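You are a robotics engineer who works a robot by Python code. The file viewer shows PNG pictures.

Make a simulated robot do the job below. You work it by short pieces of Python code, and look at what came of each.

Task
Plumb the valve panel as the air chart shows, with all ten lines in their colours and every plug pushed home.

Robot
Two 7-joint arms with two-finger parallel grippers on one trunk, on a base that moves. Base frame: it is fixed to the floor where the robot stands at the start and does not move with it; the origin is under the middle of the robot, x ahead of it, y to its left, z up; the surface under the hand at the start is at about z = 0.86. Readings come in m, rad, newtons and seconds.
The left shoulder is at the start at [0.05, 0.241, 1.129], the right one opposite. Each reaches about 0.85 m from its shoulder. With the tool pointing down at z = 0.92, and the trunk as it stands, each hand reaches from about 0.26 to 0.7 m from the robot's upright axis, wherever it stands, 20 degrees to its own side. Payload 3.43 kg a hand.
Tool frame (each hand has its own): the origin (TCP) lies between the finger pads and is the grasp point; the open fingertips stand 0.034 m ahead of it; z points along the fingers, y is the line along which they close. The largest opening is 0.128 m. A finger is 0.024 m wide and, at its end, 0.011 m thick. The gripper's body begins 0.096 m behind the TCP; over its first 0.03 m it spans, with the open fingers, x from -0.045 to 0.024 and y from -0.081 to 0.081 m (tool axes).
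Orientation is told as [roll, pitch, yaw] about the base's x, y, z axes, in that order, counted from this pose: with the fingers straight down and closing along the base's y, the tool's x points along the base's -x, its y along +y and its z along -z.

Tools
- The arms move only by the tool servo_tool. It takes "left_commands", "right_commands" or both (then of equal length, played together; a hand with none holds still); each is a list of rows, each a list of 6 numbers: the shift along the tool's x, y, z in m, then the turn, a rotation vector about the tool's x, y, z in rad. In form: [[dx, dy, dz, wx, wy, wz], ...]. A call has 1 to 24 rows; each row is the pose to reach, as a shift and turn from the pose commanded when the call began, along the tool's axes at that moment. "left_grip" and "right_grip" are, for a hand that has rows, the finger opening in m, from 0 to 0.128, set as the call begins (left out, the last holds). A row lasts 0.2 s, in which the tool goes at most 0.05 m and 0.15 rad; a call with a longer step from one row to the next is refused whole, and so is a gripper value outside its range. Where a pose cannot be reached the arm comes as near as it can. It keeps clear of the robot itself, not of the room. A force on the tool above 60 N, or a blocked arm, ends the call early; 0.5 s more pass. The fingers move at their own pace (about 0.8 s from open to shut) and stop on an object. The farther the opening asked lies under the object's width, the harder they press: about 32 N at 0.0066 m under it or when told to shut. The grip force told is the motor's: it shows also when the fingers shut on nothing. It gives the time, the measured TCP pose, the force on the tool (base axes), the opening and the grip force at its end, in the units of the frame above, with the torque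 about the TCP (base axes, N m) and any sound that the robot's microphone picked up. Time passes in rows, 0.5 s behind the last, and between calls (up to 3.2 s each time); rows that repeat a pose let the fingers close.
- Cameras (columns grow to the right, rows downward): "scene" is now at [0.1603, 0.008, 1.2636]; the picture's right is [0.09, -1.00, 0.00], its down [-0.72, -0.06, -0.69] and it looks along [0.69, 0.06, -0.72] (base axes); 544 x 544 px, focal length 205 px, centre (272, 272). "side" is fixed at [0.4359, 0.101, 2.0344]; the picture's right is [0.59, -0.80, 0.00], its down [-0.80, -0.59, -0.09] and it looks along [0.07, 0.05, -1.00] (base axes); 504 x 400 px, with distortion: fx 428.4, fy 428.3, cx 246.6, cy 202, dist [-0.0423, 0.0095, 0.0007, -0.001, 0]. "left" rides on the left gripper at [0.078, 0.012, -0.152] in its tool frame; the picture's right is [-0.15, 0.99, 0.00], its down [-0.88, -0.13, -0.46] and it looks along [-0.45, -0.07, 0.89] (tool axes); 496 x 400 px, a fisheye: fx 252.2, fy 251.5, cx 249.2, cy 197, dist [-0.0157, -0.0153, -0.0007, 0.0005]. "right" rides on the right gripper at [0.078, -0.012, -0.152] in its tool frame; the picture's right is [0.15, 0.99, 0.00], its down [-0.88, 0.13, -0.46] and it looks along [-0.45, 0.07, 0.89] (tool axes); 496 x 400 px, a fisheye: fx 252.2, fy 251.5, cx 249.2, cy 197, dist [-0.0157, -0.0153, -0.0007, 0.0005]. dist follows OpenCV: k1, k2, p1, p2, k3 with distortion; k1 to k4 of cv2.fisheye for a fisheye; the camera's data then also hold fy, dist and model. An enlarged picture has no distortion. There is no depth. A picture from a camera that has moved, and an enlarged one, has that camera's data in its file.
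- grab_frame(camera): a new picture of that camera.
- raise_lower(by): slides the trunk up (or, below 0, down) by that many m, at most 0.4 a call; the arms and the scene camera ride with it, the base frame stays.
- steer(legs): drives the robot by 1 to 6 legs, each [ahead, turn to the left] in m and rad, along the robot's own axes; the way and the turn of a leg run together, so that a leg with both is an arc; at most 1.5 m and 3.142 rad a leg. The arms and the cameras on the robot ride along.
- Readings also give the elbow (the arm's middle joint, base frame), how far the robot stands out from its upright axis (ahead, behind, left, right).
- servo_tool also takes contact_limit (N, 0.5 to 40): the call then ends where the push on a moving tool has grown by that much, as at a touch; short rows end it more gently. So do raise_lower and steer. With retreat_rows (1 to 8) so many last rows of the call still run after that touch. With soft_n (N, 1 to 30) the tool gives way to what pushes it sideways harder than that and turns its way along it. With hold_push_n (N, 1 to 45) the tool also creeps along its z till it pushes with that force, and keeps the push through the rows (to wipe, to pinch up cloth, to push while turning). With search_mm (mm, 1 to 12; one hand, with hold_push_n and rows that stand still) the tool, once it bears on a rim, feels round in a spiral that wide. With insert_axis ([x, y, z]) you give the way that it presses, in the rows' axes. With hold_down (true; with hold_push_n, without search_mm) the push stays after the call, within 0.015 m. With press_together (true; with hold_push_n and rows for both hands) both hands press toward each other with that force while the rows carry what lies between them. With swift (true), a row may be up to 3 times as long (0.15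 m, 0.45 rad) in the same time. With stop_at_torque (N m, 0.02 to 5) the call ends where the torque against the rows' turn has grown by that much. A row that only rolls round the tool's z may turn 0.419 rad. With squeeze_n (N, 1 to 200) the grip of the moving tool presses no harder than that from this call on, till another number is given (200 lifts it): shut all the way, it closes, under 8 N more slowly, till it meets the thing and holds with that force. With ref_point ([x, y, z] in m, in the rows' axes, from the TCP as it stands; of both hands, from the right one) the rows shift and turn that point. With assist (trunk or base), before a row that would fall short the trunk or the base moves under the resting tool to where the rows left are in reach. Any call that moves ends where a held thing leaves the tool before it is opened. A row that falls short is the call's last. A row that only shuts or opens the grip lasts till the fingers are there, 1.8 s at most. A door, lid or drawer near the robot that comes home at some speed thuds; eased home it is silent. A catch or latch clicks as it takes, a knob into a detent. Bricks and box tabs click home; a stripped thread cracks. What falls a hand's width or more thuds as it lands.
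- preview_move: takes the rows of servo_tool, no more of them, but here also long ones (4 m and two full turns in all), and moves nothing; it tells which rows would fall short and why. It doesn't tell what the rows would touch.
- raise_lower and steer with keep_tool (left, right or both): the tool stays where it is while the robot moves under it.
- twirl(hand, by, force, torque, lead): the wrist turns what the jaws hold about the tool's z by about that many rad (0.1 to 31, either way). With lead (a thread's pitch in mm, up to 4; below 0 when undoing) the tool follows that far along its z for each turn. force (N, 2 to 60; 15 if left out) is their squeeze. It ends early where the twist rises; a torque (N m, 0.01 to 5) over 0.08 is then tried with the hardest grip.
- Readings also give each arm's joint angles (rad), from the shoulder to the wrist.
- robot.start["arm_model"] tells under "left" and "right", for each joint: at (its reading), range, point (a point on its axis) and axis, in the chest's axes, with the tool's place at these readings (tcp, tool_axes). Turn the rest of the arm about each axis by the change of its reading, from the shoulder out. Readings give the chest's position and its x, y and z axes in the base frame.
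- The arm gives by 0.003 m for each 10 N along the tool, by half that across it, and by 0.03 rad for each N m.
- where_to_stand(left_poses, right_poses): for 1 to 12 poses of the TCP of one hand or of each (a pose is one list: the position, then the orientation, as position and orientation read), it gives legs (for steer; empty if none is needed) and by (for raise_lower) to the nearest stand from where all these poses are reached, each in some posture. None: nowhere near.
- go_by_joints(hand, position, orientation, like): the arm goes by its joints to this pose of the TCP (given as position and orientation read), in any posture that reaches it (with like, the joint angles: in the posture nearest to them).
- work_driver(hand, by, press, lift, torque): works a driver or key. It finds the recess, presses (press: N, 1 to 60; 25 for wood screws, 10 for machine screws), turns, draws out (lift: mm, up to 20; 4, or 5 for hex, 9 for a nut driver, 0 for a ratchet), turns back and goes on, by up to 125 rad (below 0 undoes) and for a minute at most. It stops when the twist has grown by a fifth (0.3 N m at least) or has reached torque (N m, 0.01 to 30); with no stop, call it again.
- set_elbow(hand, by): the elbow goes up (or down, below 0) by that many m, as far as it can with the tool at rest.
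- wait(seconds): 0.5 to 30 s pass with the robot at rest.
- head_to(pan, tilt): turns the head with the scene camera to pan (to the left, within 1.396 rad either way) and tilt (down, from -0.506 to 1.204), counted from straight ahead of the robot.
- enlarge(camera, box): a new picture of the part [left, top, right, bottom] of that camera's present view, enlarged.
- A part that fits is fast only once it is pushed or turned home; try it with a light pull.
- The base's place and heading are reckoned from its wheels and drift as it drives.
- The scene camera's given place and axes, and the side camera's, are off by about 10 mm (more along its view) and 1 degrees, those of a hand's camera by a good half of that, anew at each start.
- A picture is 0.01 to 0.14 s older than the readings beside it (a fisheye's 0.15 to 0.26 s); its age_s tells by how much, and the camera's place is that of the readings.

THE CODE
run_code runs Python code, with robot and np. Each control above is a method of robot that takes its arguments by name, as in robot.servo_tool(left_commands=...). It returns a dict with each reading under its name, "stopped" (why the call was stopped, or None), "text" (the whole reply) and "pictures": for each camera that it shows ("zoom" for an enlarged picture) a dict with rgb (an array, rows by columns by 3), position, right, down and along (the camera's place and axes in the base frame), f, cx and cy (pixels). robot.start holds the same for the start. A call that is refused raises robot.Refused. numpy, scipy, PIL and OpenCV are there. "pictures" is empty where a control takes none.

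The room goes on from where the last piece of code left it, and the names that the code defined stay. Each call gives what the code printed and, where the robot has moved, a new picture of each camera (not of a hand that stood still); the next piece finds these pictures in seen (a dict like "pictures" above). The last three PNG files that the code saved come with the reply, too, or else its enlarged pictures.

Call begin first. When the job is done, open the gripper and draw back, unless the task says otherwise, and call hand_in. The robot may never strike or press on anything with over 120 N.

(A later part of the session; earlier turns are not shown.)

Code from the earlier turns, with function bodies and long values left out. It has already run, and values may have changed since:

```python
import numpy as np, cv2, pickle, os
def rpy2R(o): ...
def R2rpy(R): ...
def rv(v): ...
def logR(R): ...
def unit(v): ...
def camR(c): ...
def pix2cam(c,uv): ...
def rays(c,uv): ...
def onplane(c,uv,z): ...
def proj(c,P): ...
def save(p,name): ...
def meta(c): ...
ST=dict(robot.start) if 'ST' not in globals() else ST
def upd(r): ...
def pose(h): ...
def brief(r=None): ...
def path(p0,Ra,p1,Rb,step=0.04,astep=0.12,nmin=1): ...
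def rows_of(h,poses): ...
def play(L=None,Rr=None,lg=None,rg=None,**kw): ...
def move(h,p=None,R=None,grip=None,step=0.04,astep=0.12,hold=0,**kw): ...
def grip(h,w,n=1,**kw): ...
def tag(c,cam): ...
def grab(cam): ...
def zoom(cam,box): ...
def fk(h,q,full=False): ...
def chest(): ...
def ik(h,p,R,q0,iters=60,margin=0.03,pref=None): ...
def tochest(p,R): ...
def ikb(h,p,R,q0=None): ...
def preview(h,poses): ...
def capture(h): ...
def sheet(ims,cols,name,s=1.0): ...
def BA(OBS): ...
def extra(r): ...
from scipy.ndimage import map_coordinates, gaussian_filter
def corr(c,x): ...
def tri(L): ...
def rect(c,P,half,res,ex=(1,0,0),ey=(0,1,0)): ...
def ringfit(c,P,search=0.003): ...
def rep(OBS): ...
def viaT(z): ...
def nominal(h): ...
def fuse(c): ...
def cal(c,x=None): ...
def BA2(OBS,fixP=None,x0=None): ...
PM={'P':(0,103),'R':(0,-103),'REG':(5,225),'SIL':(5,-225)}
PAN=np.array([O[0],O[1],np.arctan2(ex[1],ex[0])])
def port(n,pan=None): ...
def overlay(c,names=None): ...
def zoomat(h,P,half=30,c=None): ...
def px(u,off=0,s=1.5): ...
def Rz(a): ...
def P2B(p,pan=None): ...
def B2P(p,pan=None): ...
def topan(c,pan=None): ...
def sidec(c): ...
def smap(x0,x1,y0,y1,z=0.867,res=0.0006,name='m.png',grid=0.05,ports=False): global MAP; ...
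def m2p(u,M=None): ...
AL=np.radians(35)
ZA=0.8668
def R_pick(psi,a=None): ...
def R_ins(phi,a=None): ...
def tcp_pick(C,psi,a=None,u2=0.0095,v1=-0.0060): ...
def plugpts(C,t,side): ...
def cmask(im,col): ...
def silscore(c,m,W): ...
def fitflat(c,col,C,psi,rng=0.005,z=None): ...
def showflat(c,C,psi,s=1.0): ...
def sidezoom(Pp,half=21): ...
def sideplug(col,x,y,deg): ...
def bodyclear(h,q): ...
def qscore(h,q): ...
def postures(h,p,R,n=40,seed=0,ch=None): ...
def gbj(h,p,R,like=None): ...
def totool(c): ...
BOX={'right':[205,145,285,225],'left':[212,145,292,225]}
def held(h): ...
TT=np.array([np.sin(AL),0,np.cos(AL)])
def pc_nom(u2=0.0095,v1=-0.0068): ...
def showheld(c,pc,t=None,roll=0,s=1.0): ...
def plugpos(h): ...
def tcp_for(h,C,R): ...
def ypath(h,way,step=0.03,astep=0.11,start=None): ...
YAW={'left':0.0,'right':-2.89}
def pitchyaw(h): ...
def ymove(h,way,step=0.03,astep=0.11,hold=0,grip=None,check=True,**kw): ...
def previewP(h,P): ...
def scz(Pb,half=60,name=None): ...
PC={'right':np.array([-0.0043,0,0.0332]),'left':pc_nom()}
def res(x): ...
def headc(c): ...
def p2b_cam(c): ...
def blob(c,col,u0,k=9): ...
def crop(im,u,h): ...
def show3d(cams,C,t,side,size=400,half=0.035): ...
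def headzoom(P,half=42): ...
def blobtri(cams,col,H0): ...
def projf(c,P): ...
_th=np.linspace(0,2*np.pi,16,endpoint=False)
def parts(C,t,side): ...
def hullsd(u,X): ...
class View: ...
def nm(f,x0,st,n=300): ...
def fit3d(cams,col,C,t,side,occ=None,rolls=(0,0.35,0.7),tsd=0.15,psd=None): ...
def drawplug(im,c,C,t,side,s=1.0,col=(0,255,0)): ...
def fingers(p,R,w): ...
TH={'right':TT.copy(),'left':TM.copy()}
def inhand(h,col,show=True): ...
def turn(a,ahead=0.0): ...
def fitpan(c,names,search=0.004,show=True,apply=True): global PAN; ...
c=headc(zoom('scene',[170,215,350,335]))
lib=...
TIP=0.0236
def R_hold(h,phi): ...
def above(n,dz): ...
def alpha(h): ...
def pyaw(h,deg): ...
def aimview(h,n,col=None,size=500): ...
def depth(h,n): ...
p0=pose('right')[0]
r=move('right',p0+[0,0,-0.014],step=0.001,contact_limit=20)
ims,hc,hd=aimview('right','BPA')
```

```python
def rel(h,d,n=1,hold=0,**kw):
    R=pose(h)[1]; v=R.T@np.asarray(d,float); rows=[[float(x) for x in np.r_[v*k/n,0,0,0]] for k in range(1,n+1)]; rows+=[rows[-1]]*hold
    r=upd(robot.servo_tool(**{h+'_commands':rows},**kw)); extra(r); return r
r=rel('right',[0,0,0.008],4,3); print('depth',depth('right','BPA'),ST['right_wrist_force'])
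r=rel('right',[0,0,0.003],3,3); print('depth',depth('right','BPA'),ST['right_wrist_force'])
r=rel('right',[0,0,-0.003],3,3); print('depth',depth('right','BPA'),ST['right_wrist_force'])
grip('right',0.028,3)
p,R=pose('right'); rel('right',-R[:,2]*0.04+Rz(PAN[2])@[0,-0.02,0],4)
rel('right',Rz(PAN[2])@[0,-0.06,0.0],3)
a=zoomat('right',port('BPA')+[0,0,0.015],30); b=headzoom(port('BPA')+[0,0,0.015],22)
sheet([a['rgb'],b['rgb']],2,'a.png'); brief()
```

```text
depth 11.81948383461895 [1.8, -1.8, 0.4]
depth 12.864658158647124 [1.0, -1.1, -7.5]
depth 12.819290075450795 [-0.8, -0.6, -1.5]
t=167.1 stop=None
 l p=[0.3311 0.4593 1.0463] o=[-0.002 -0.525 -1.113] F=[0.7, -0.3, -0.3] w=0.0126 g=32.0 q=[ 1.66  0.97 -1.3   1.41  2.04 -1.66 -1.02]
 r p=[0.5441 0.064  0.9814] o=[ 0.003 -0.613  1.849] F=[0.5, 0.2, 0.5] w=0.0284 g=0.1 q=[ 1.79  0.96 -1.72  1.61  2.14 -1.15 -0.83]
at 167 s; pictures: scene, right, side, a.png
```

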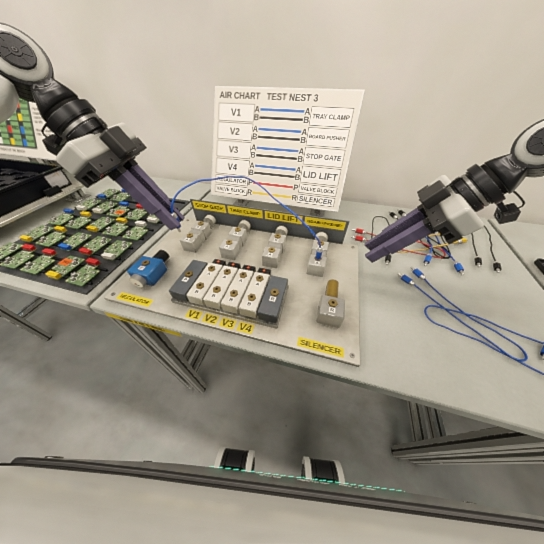

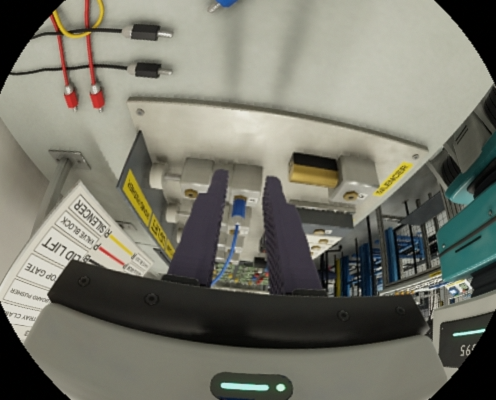

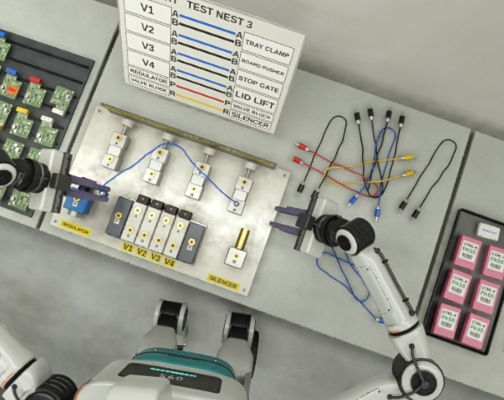

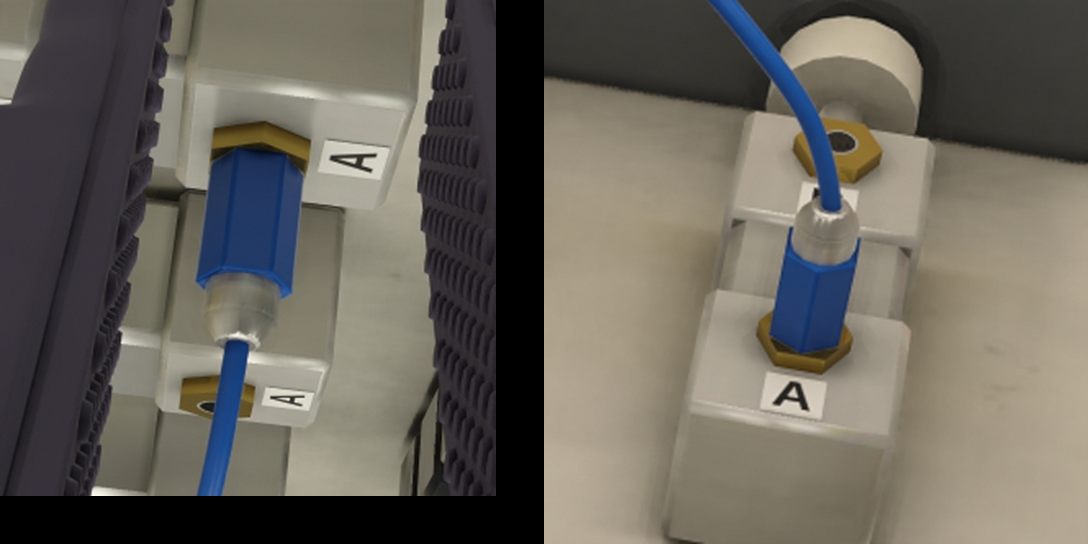

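```python
lib=r'''
def depth(h,n): 
    p,R=pose(h); return (port(n)[2]-(p+R@(PC[h]+TIP*TH[h]))[2])*1000
def rel(h,d,n=1,hold=0,quiet=False,**kw):
    R=pose(h)[1]; v=R.T@np.asarray(d,float); rows=[[float(x) for x in np.r_[v*k/n,0,0,0]] for k in range(1,n+1)]; rows+=[rows[-1]]*hold
    r=upd(robot.servo_tool(**{h+'_commands':rows},**kw))
    if not quiet: extra(r)
    return r
def pan2(dx,dy,dz=0): return Rz(PAN[2])@np.array([dx,dy,dz])/1000
DONE={}
def insert(h,n,dx=0,dy=0):
    """from hover: correct by dx,dy mm (panel axes), feel in, push home, pull lightly. keeps hold"""
    if dx or dy: rel(h,pan2(dx,dy),1,1)
    d0=depth(h,n); L=(9.0-d0)
    r=rel(h,[0,0,-L/1000],int(min(24,np.ceil(L))),quiet=True,contact_limit=5); d=depth(h,n); print('first stop: depth %.1f'%d,'stopped' if r['stopped'] else 'free',r.get('heard'),ST[h+'_wrist_force'])
    if d<3.5: print('NOT IN'); return False
    L=20.0-d
    r=rel(h,[0,0,-L/1000],int(np.ceil(L)),quiet=True,contact_limit=22); d=depth(h,n); F=np.array(ST[h+'_wrist_force']); heard=r.get('heard'); print('push: depth %.1f'%d,'stopped' if r['stopped'] else 'free',heard,F)
    for k in range(3):
        if abs(F[2])<1.5: break
        r=rel(h,[0,0,F[2]*0.00055],2,3,quiet=True); F=np.array(ST[h+'_wrist_force'])
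    d1=depth(h,n); r=rel(h,[0,0,0.003],2,3,quiet=True); F2=np.array(ST[h+'_wrist_force']); d2=depth(h,n)
    r=rel(h,[0,0,-0.003],2,2,quiet=True); print('eased',F,'depth %.1f; pull'%d1,F2,'depth %.1f'%d2)
    ok=bool(heard) and 'snap' in str(heard) and F2[2]<-3
    DONE[n]=ok; return ok
def release(h,w=0.028,back=0.045,side=0.02):
    grip(h,w,3); p,R=pose(h); a=unit(R[:,2]*[1,1,0]); return rel(h,-R[:,2]*back-a*side,4)
def plugview(n,h=None):
    X=port(n)+[0,0,0.015]; ims=[cv2.resize(headzoom(X,22)['rgb'],(400,400),interpolation=cv2.INTER_AREA)]
    if h: ims.append(cv2.resize(zoomat(h,X,30)['rgb'],(400,400),interpolation=cv2.INTER_AREA))
    return ims
'''
open('lib12.py','w').write(lib); exec(lib); DONE['BPA']=True
rel('right',pan2(0,-30,80),3)
r=ymove('left',[(above('V2A',0.05),-alpha('left'),pyaw('left',-90)),(above('V2A',0.008),-alpha('left'),pyaw('left',-90))],step=0.02,hold=2); brief()
ims,hc,hd=aimview('left','V2A'); sheet(ims,2,'a.png')
```

```text
t=170.3 stop=None
 l p=[0.3523 0.3607 0.9718] o=[-0.003 -0.526 -1.287] F=[-0.8, 0.0, 0.2] w=0.0126 g=31.9 q=[ 1.5   0.87 -1.33  1.61  1.98 -1.47 -1.  ]
 r p=[0.5539 0.0351 1.0605] o=[ 0.003 -0.612  1.848] F=[-1.1, -0.9, 0.2] w=0.0284 g=0.1 q=[ 1.91  0.99 -1.66  1.54  2.2  -1.35 -0.83]
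left V2A tip-port mm (panel axes) [ 0.4 -2.1  7.7] tilt deg [-0.2 -0.1]
at 170 s; pictures: scene, right, left, side, a.png
```

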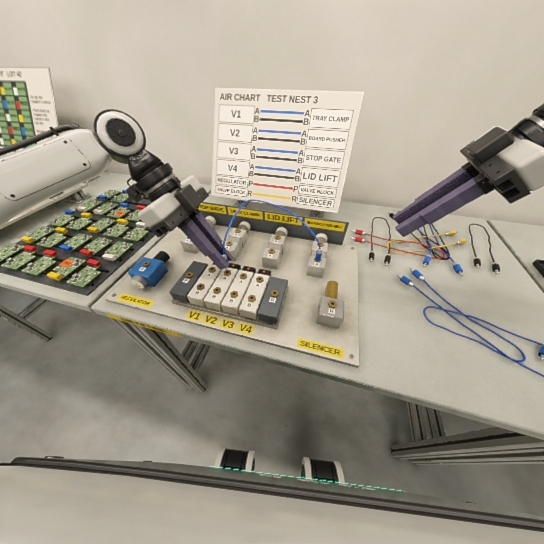

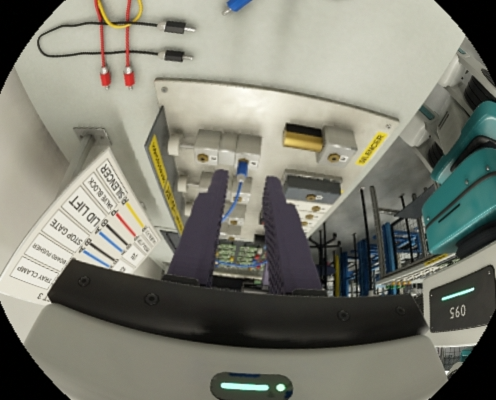

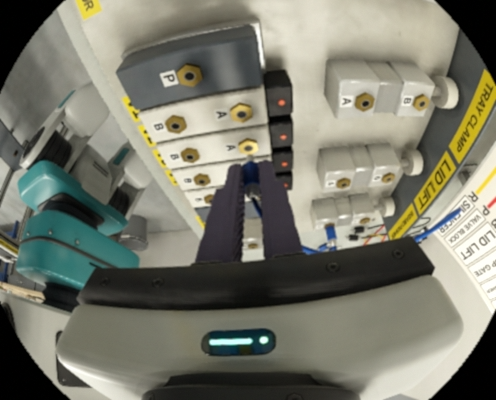

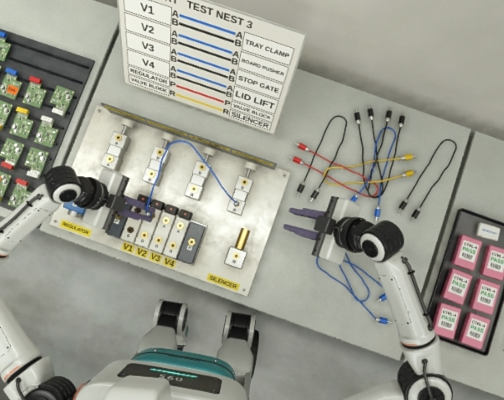

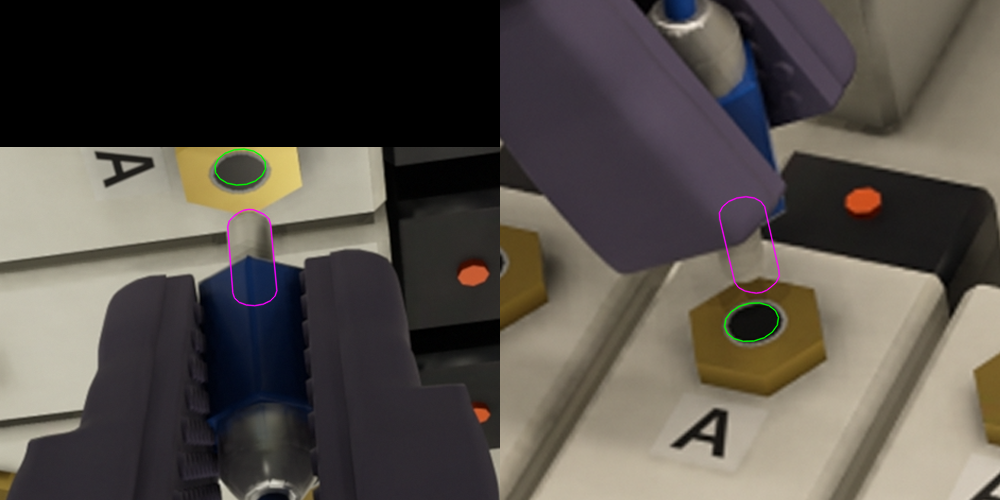

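```python
ok=insert('left','V2A',-0.4,1.3); print(ok)
if ok:
    release('left'); rel('left',pan2(0,40,60),3)
ims=plugview('V2A','left'); smap(-0.1,0.3,-0.3,0.3,z=0.93,res=0.0008,name='b.png',grid=0,ports=True); sheet(ims,2,'a.png')
```

```text
first stop: depth 1.4 stopped None [-0.8, 0.4, -0.1]
NOT IN
False
at 175 s; pictures: scene, left, side, b.png, a.png
```

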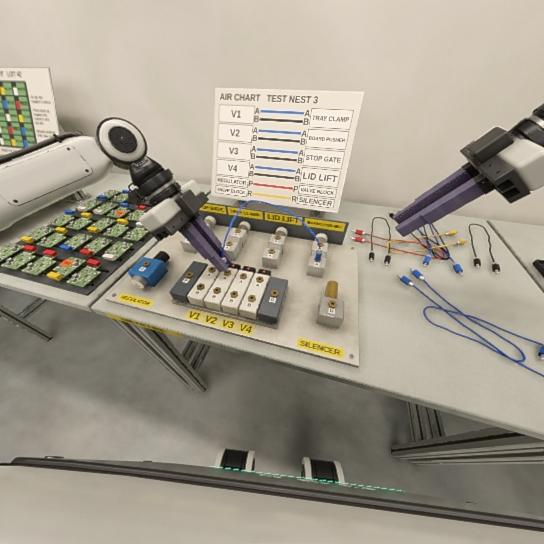

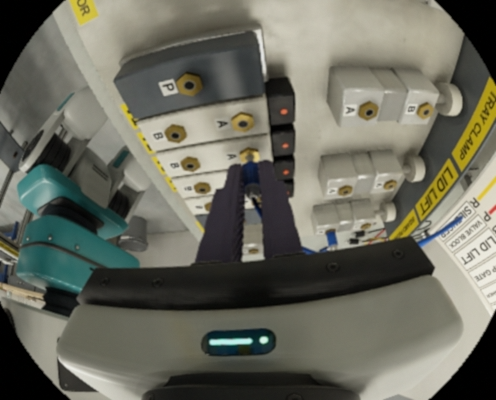

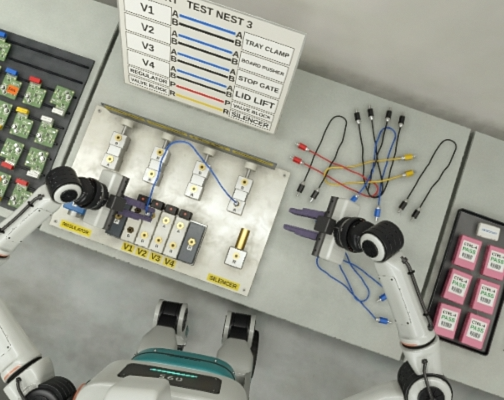

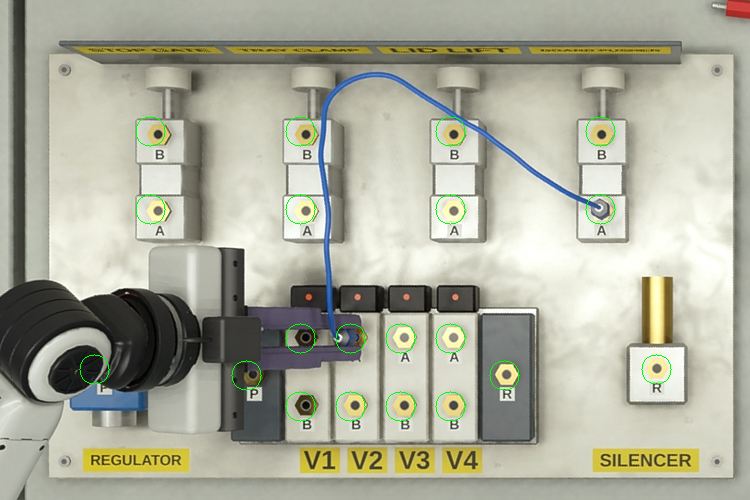

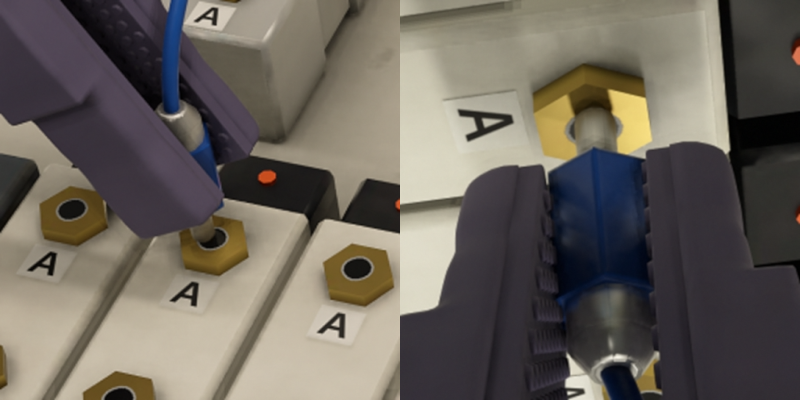

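```python
ims,hc,hd=aimview('left','V2A')
rel('left',[0,0,0.003],1,1)
ok=insert('left','V2A',0,-2.0); print(ok)
ims+=aimview('left','V2A')[0]
if ok:
    release('left'); rel('left',pan2(0,40,60),3)
sheet([cv2.resize(i,(400,400)) for i in ims]+plugview('V2A'),5,'a.png')
```

```text
left V2A tip-port mm (panel axes) [ 0.4  1.1 -0.9] tilt deg [-0.1 -0.2]
first stop: depth 6.5 stopped None [0.9, -0.8, -1.1]
push: depth 13.2 free snap [-3.6  0.9  9.6]
eased [ 0.6 -0.5 -0.1] depth 13.4; pull [-0.7 -1.4 -7.6] depth 13.4
True
left V2A tip-port mm (panel axes) [ -0.   -1.8 -13.4] tilt deg [-0.1  0. ]
at 189 s; pictures: scene, left, side, a.png
```

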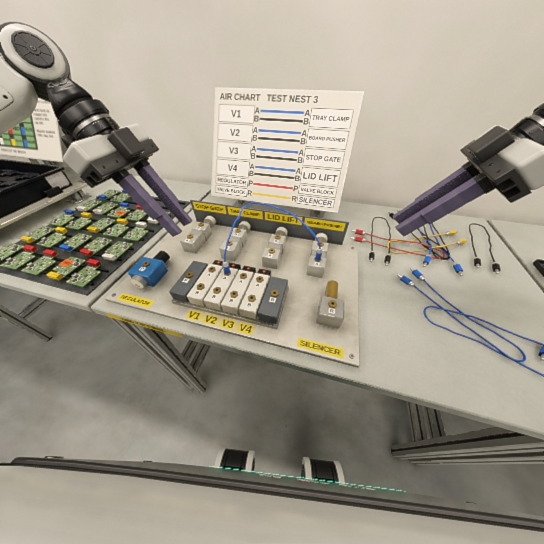

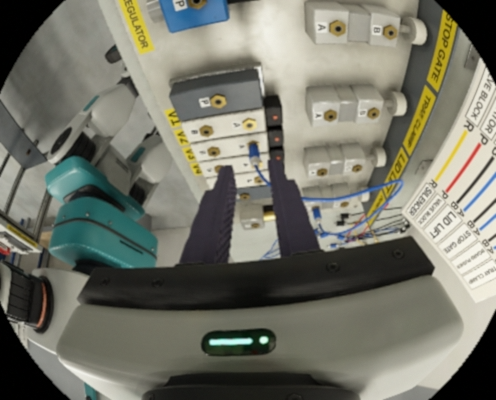

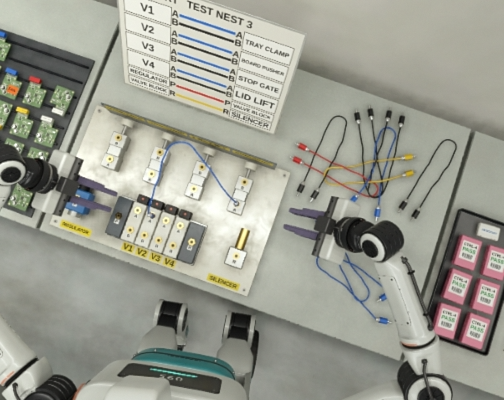

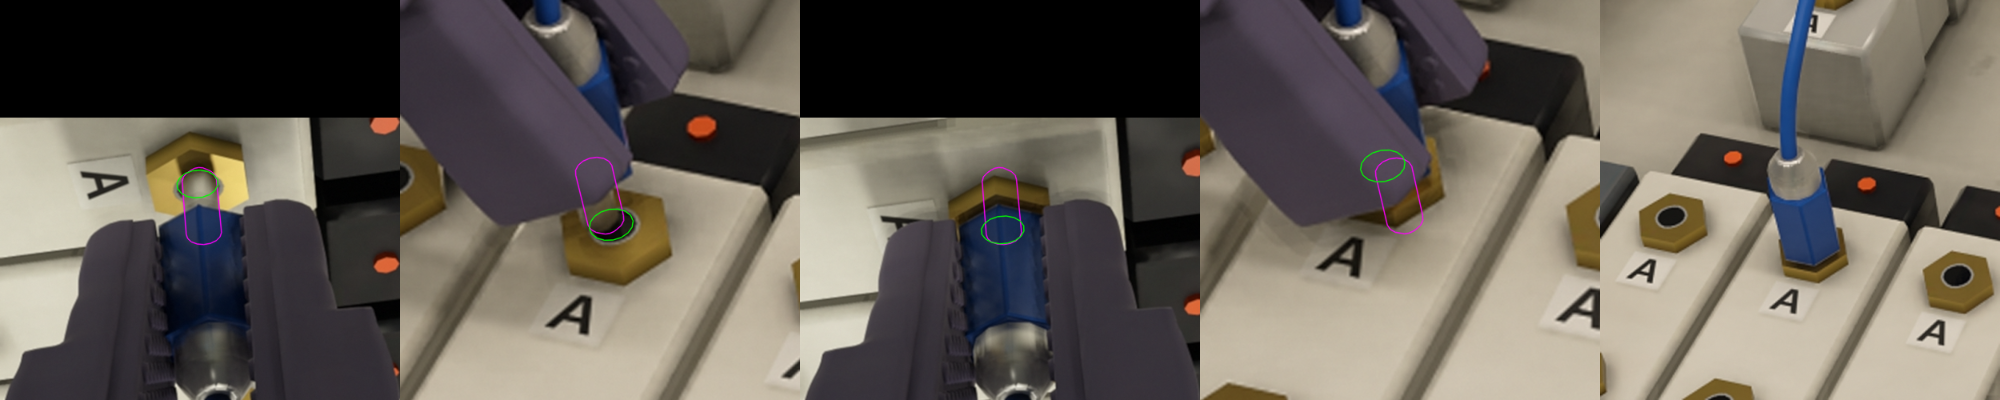

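```python
lib=r'''
def skel(c,col,box=None):
    m=(cmask(c['rgb'],col)>0.5).astype(np.uint8); from scipy.ndimage import distance_transform_edt
    return distance_transform_edt(1-m),m
'''
exec(lib)
a=headc(zoom('scene',[190,170,350,310])); b=p2b_cam(sidec(zoom('side',[120,120,270,240])))
da,ma=skel(a,'blue'); db,mb=skel(b,'blue')
ys,xs=np.nonzero(mb); k=np.argsort(xs)[::len(xs)//14]
for i in k:
    zz=np.arange(0.87,1.25,0.002); W=np.array([onplane(b,(xs[i],ys[i]),z)[0] for z in zz]); u=proj(a,W); d=map_coordinates(da,[u[:,1],u[:,0]],order=1,cval=99)
    j=np.nonzero(d<1)[0]; print(B2P(W[j]).round(3)[::3] if len(j) else None)
sheet([a['rgb'],b['rgb']],2,'a.png')
smap(-0.12,0.56,-0.74,-0.26,name='b.png')
```

```text
[[0.037 0.033 0.916]
 [0.037 0.032 0.922]
 [0.037 0.026 0.944]
 [0.037 0.025 0.95 ]
 [0.037 0.023 0.956]
 [0.037 0.022 0.962]
 [0.037 0.02  0.968]
 [0.038 0.019 0.974]]
[[0.054 0.043 0.878]
 [0.053 0.041 0.884]
 [0.053 0.04  0.89 ]
 [0.053 0.038 0.896]
 [0.053 0.037 0.902]
 [0.053 0.019 0.976]
 [0.053 0.017 0.982]
 [0.053 0.016 0.988]
 [0.053 0.014 0.994]]
[[ 0.035  0.023  0.902]
 [ 0.035  0.021  0.908]
 [ 0.035  0.02   0.914]
 [ 0.035  0.019  0.92 ]
 [ 0.035  0.017  0.926]
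 [ 0.035  0.016  0.932]
 [ 0.036 -0.007  1.028]
 [ 0.036 -0.008  1.034]
 [ 0.036 -0.009  1.04 ]]
[[0.1   0.018 0.996]
 [0.1   0.017 1.002]
 [0.1   0.015 1.008]]
[[0.133 0.019 0.998]
 [0.132 0.017 1.004]
 [0.132 0.016 1.01 ]]
[[0.163 0.023 1.   ]
 [0.162 0.022 1.006]]
[[0.19  0.022 0.998]
 [0.19  0.02  1.004]]
[[ 0.219  0.014  0.99 ]
 [ 0.202 -0.011  1.09 ]]
[[ 0.23  -0.012  0.984]
 [ 0.229 -0.013  0.99 ]]
[[ 0.216 -0.044  0.988]
 [ 0.199 -0.063  1.09 ]]
[[ 0.202 -0.07   0.992]
 [ 0.186 -0.087  1.096]]
[[ 0.186 -0.096  0.992]
 [ 0.185 -0.097  0.998]]
[[ 0.164 -0.123  0.994]]
[[ 0.144 -0.151  0.982]
 [ 0.143 -0.151  0.988]]
[[ 0.135 -0.178  0.906]
 [ 0.135 -0.178  0.912]
 [ 0.134 -0.178  0.918]
 [ 0.134 -0.179  0.924]
 [ 0.133 -0.179  0.93 ]
 [ 0.132 -0.18   0.95 ]]
at 189 s; pictures: a.png, b.png
```

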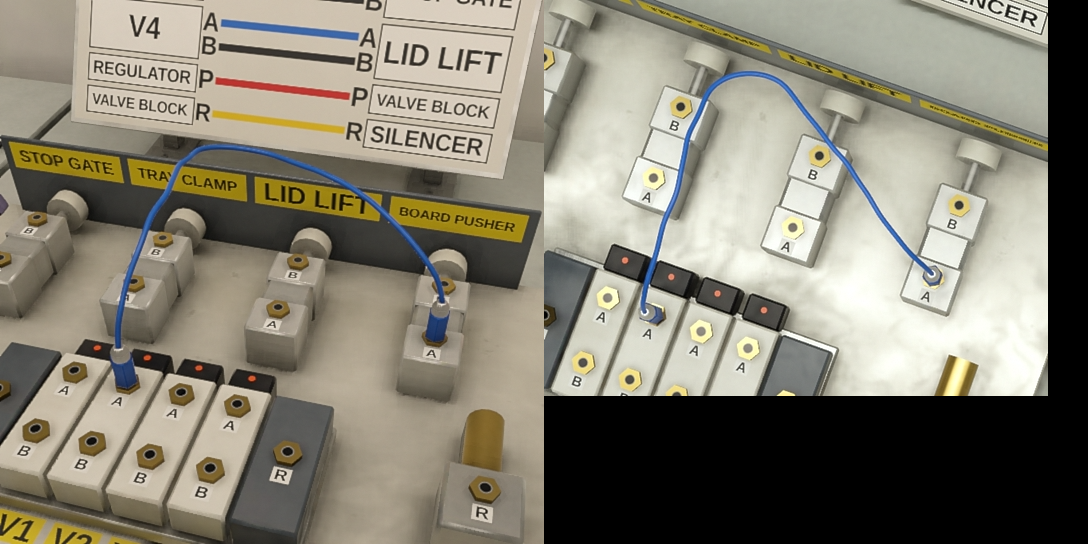

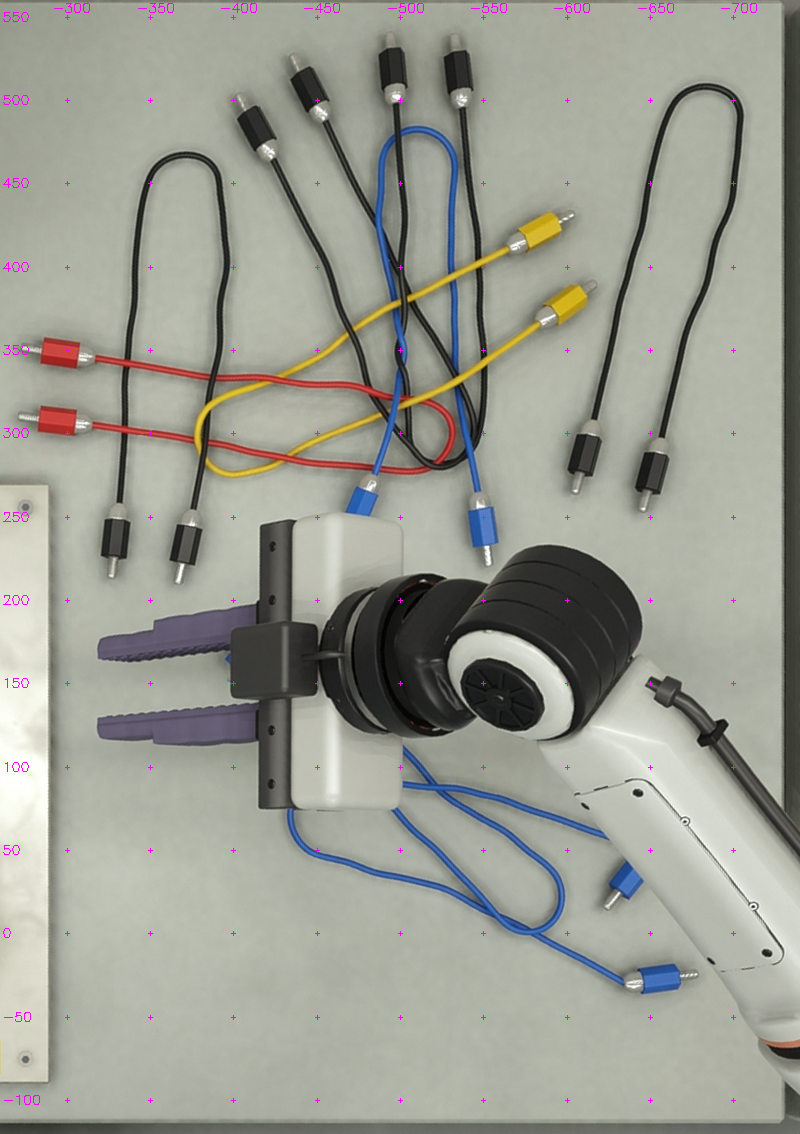

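```python
lib=r'''
def fitflat(c,col,C,psi,rng=0.004,z=None,occ=None):
    z=ZA if z is None else z; v=View(c,col,np.r_[C[:2],z],occ,half=0.02+rng)
    def f(x,soft):
        t=np.array([np.cos(x[2]),np.sin(x[2]),0]); return -v.score(np.array([x[0],x[1],z]),t,np.array([-t[1],t[0],0]),soft)
    g=np.arange(-rng,rng+1e-6,0.002)
    x=min(([C[0]+a,C[1]+b,psi] for a in g for b in g),key=lambda x:f(x,0.001))
    x=nm(lambda y:f(y,0.001),x,[.001,.001,.15],80).x; s=nm(lambda y:f(y,0.0003),x,[.0005,.0005,.04],120)
    return np.array([s.x[0],s.x[1],z]),s.x[2],-s.fun
def simpath(h,P,q=None):
    q=np.array(ST[h+'_joint angles']) if q is None else q; Q=[]
    for p,R in P:
        q,e,ea=ikb(h,p,R,q); Q.append(np.r_[q,e,ea])
    return np.array(Q)
def near(a,ref): return a+2*np.pi*np.round((ref-a)/2/np.pi)
'''
open('lib13.py','w').write(lib); exec(lib)
r=ymove('right',[(P2B([0.0,-0.52,1.08]),0.0,-3.6)]); brief()
for x,y,d in ((0.163,-0.408,49),(0.194,-0.441,33)):
    C,psi,im=sideplug('blue',x,y,d); Cb=P2B(C); pb=psi+PAN[2]
    PC['right']=pc_nom(); TH['right']=TT.copy()
    P=ypath('right',[(Cb+[0,0,0.1],np.pi/2-AL,near(pb+np.pi,-2.9)),(Cb,np.pi/2-AL,near(pb+np.pi,-2.9))]); print(simpath('right',P)[::5].round(2)); print(previewP('right',P))
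```

```text
t=191.9 stop=None
 l p=[0.3279 0.4374 1.0495] o=[-0.003 -0.523 -1.288] F=[0.1, -0.2, 0.3] w=0.0276 g=0.2 q=[ 1.63  0.92 -1.27  1.4   2.05 -1.73 -1.14]
 r p=[ 0.4819 -0.1822  1.1121] o=[-0.006  0.     2.683] F=[0.7, 0.6, 0.7] w=0.0284 g=0.1 q=[ 2.39  1.27 -1.8   1.88  1.99 -2.01 -1.54]
plug [ 0.1633 -0.4081  0.8668] 48.6 score 1.04
[[ 2.37  1.24 -1.81  1.91  1.94 -1.98 -1.62  0.    0.  ]
 [ 2.3   1.25 -1.81  2.12  1.68 -1.72 -1.95  0.    0.  ]
 [ 2.18  1.43 -1.86  2.26  1.42 -1.3  -2.39  0.    0.  ]
 [ 2.54  1.5  -2.54  2.16  1.47 -0.65 -2.97  0.01  0.05]
 [ 2.08  1.39 -2.54  2.02  1.25 -0.15 -2.97  0.01  0.07]]
right hand would fall short: row 16, 17, 18, 19, 20, 21 (row 16: joint 7 at its end (1 is at the shoulder); short by 0.009 m and 0.087 rad; another posture of the arm reaches the last pose; with assist the robot looks for a place from which the rows are in reach)
plug [ 0.1942 -0.441   0.8668] 33.6 score 1.05
[[ 2.37  1.24 -1.81  1.9   1.93 -1.97 -1.62  0.    0.  ]
 [ 2.28  1.25 -1.83  2.1   1.61 -1.69 -1.95  0.    0.  ]
 [ 2.14  1.44 -1.91  2.22  1.28 -1.19 -2.35  0.    0.  ]
 [ 1.94  1.52 -2.07  2.05  1.33 -0.5  -2.89  0.    0.  ]]
None
at 192 s; pictures: scene, right, side, 376_zoom.png, 378_zoom.png
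```

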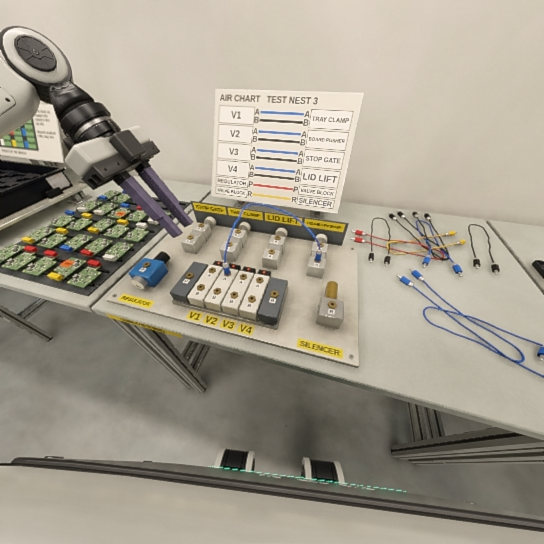

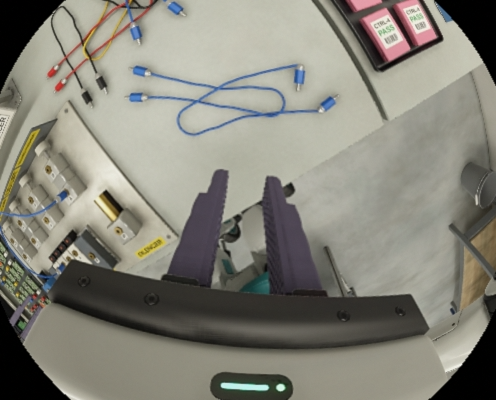

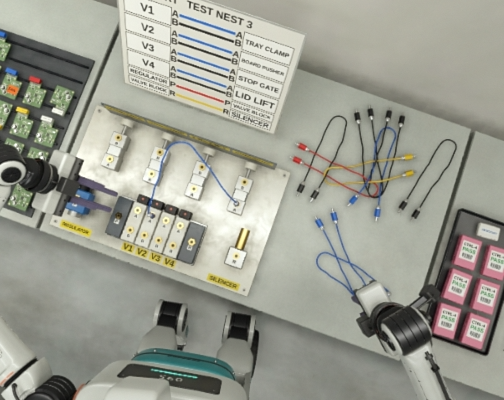

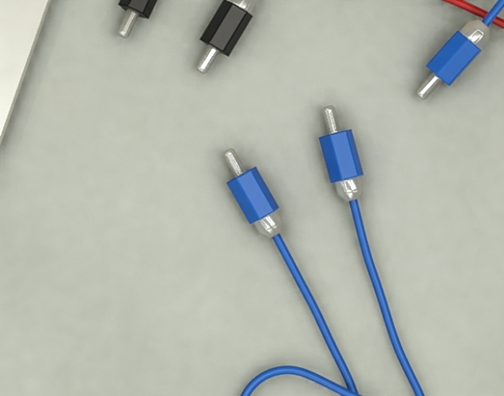

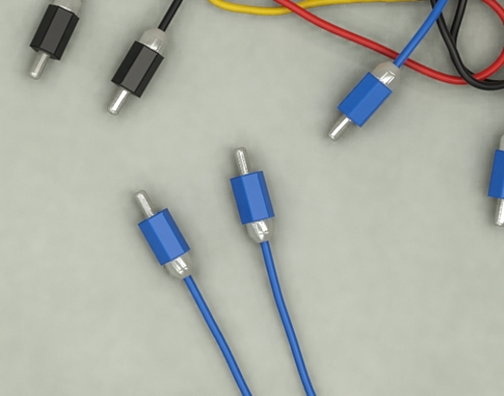

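```python
lib=r'''
def tcp_pick(C,psi,a=None,u2=0.0095,v1=-0.0060):
    a=AL if a is None else a; t=np.array([np.cos(psi),np.sin(psi),0])
    return np.asarray(C)+t*(u2-0.012*np.sin(a)-0.034*np.cos(a))+np.array([0,0,v1+0.012*np.cos(a)+0.034*np.sin(a)])
def prepick(h,col,Cb,pb,a=None,w=0.028,via=0.10,u2=0.0095):
    a=AL if a is None else a
    TH[h]=np.array([np.sin(a),0,np.cos(a)]); PC[h]=R_pick(0,a).T@(-tcp_pick(np.zeros(3),0,a,u2=u2,v1=-0.0068))
    ya=near(pb+np.pi,{'right':-3.0,'left':3.0}[h]+ST['robot x, y, heading'][2])
    r=ymove(h,[(Cb+[0,0,via],np.pi/2-a,ya),(Cb+[0,0,0.028],np.pi/2-a,ya)],grip=w,hold=2)
    if r is None or r['stopped']: return None
    c=zoomat(h,Cb,40); C2,p2,s=fitflat(c,col,Cb,pb,0.004,occ=fingers(c['tp'],c['tR'],w)); print('hand fit',((C2-Cb)*1000).round(1),np.degrees(p2-pb).round(1),'score %.2f'%s)
    return C2,p2,show3d([c],C2,np.array([np.cos(p2),np.sin(p2),0]),np.array([-np.sin(p2),np.cos(p2),0]))
def dopick(h,col,Cb,pb,w=0.028):
    a=alpha(h); ya=near(pb+np.pi,YAW[h])
    ymove(h,[(Cb+[0,0,0.007],np.pi/2-a,ya)],step=0.01,hold=1,check=False)
    r=rel(h,[0,0,-0.011],11,quiet=True,contact_limit=2.5); z=plugpos(h)[2]-ZA; print('touch',bool(r['stopped']),'%.1f mm'%(z*1000))
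    if z>0.0025: print('too high, not closing'); return None
    c=cal(zoom(h,BOX[h])); occ=fingers(c['tp'],c['tR'],w); zz=(c['tp']+c['tR']@PC[h])[2]
    C2,p2,s=fitflat(c,col,Cb,pb,0.002,z=zz,occ=occ); d=C2-(c['tp']+c['tR']@PC[h]); print('at table',(d*1000).round(1),np.degrees(p2-pb).round(1),'score %.2f'%s)
    if np.linalg.norm(d)>0.005: print('far off, not closing'); return None
    rel(h,[d[0],d[1],0.0003],1,1)
    grip(h,0.0,6); print('width',ST[h+'_gripper_width'])
    return fitheld(h,col)
def fitheld(h,col,apply=True):
    """only the part of the seat that the hand camera sees well: across its line of sight"""
    c=held(h); w=ST[h+'_gripper_width']; v=View(c,col,PC[h],fingers(np.zeros(3),np.eye(3),w+0.0012)); t=TH[h]
    roll=0 if w>0.0138 else np.pi/6; ey=np.array([0,1.,0])
    f=lambda x:-v.score(PC[h]+x[0]*t+x[1]*ey,t,rv(t*x[2])@ey)
    s=nm(f,[0,0,roll],[.001,.0005,.1],120); print('held: along %.1f mm, across %.1f mm, roll %.0f, score %.2f'%(s.x[0]*1000,s.x[1]*1000,np.degrees(s.x[2]),-s.fun))
    C=PC[h]+s.x[0]*t+s.x[1]*ey
    if apply and abs(s.x[0])<0.003: PC[h]=PC[h]+s.x[0]*t
    return show3d([c],C,t,rv(t*s.x[2])@ey,half=0.03)
'''
open('lib14.py','w').write(lib); exec(lib)
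C2,p2,ims=prepick('right','blue',Cb,pb)
im2=dopick('right','blue',(C2+Cb)/2,(p2+pb)/2)
sheet(ims+(im2 or []),2,'a.png'); brief()
```

```text
hand fit [1.1 0.8 0. ] 0.3 score 0.93
touch True -0.5 mm
at table [0.5 0.7 0. ] 0.0 score 0.87
width 0.0143
held: along -0.2 mm, across 0.4 mm, roll 20, score 0.82
t=201.7 stop=None
 l p=[0.3278 0.4375 1.0497] o=[-0.003 -0.523 -1.288] F=[0.5, 0.5, -0.6] w=0.0276 g=0.1 q=[ 1.63  0.92 -1.27  1.4   2.05 -1.73 -1.13]
 r p=[ 0.6267 -0.0684  0.8893] o=[ 0.001  0.961 -2.271] F=[0.1, 0.3, 0.9] w=0.0143 g=31.8 q=[ 1.7   1.46 -2.07  1.99  1.   -0.29 -2.65]
at 202 s; pictures: scene, right, side, a.png
```

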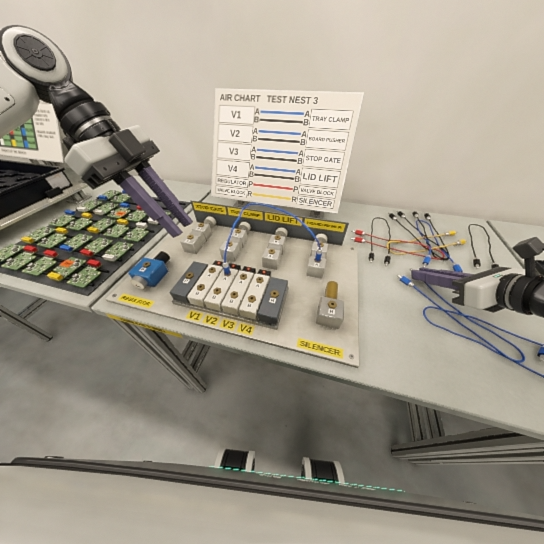

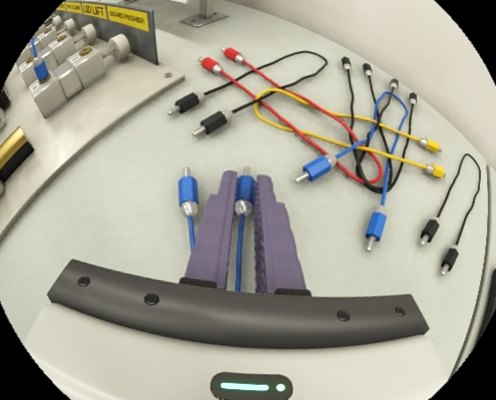

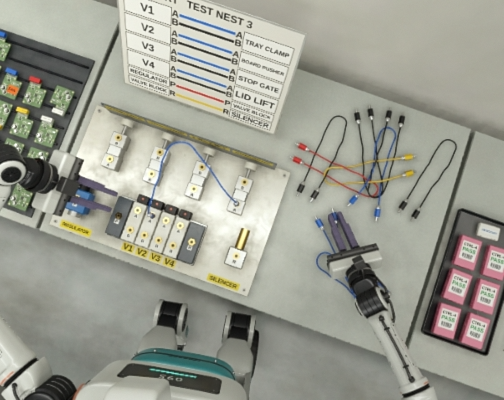

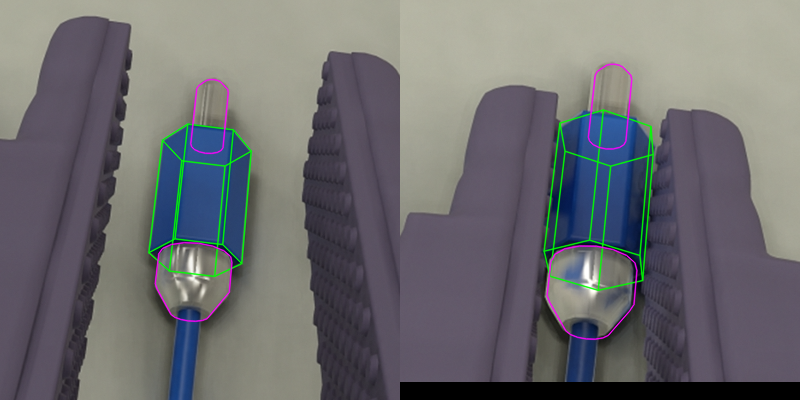

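```python
def hz(x,y,z=0.9,half=85,size=400):
    return cv2.resize(headzoom(P2B([x,y,z]),half)['rgb'],(size,size),interpolation=cv2.INTER_AREA)
ims=[]
for x,y,z,pi,ya in ((0.17,-0.45,1.02,1.05,-2.35),(0.14,-0.45,1.18,1.35,-2.45),(0.10,-0.43,1.31,1.6,-2.5),(0.07,-0.41,1.42,1.85,-2.5)):
    r=ymove('right',[(P2B([x,y,z]),pi,ya)],step=0.015,hold=1)
    if r is None or r['stopped']: break
    ims.append(hz(0.08,-0.48))
sheet(ims,4,'a.png'); brief()
```

```text
t=211.6 stop=None
 l p=[0.3279 0.4375 1.0497] o=[-0.003 -0.523 -1.288] F=[0.0, 0.4, 0.7] w=0.0276 g=0.1 q=[ 1.64  0.92 -1.27  1.4   2.06 -1.74 -1.13]
 r p=[ 0.4887 -0.0765  1.4141] o=[3.124 1.29  0.626] F=[0.4, -0.5, -0.3] w=0.0143 g=32.5 q=[ 2.18  1.46 -1.12  2.36  0.99 -0.98 -2.12]
at 212 s; pictures: scene, right, side, a.png
```

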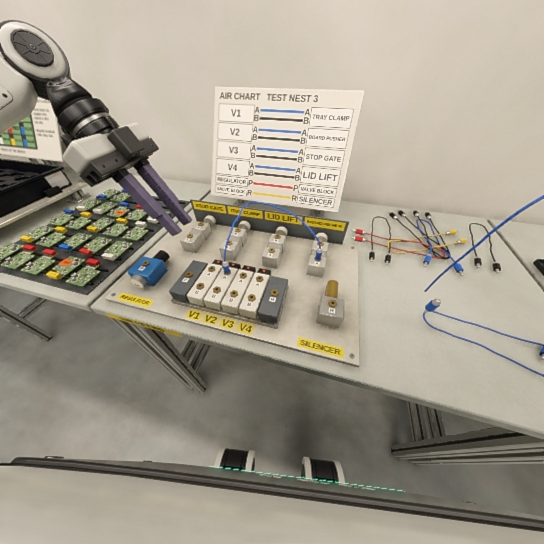

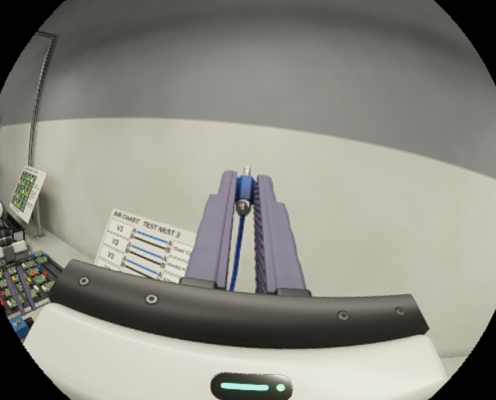

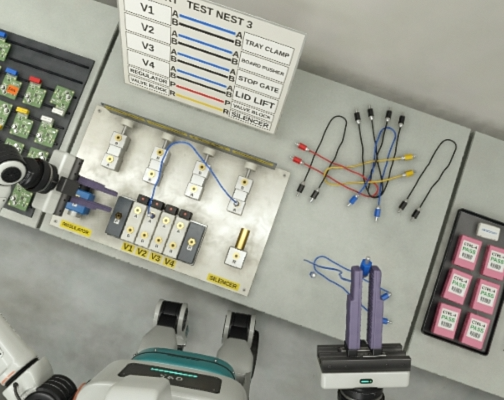

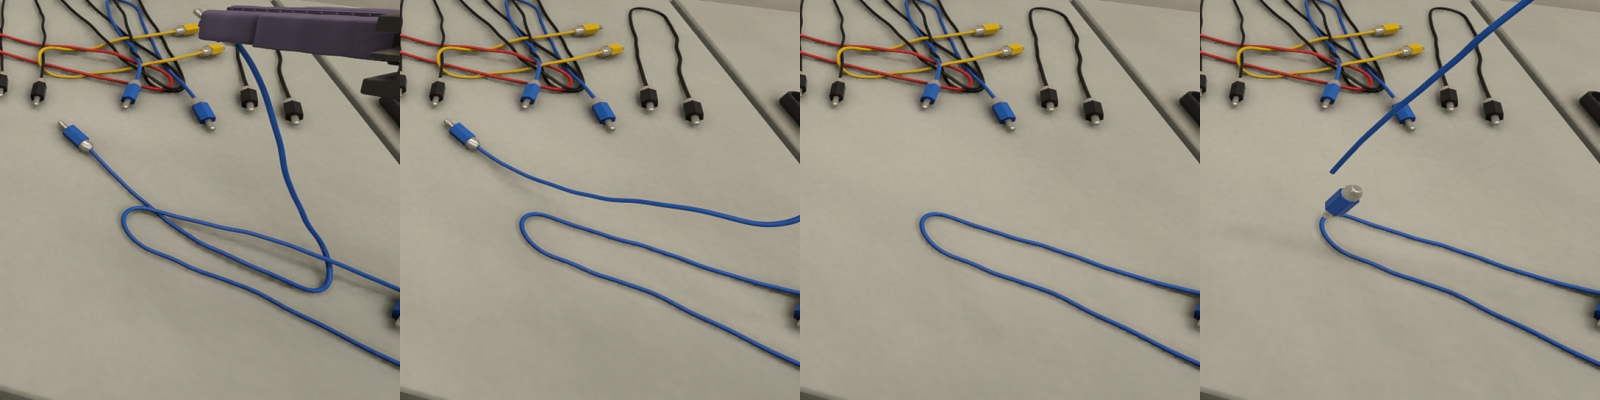

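```python
ims=[]
for k in range(4):
    upd(robot.wait(seconds=1.1)); ims.append(hz(0.07,-0.41,0.93,60))
sheet(ims,4,'a.png')
```

```text
at 220 s; pictures: scene, side, a.png
```

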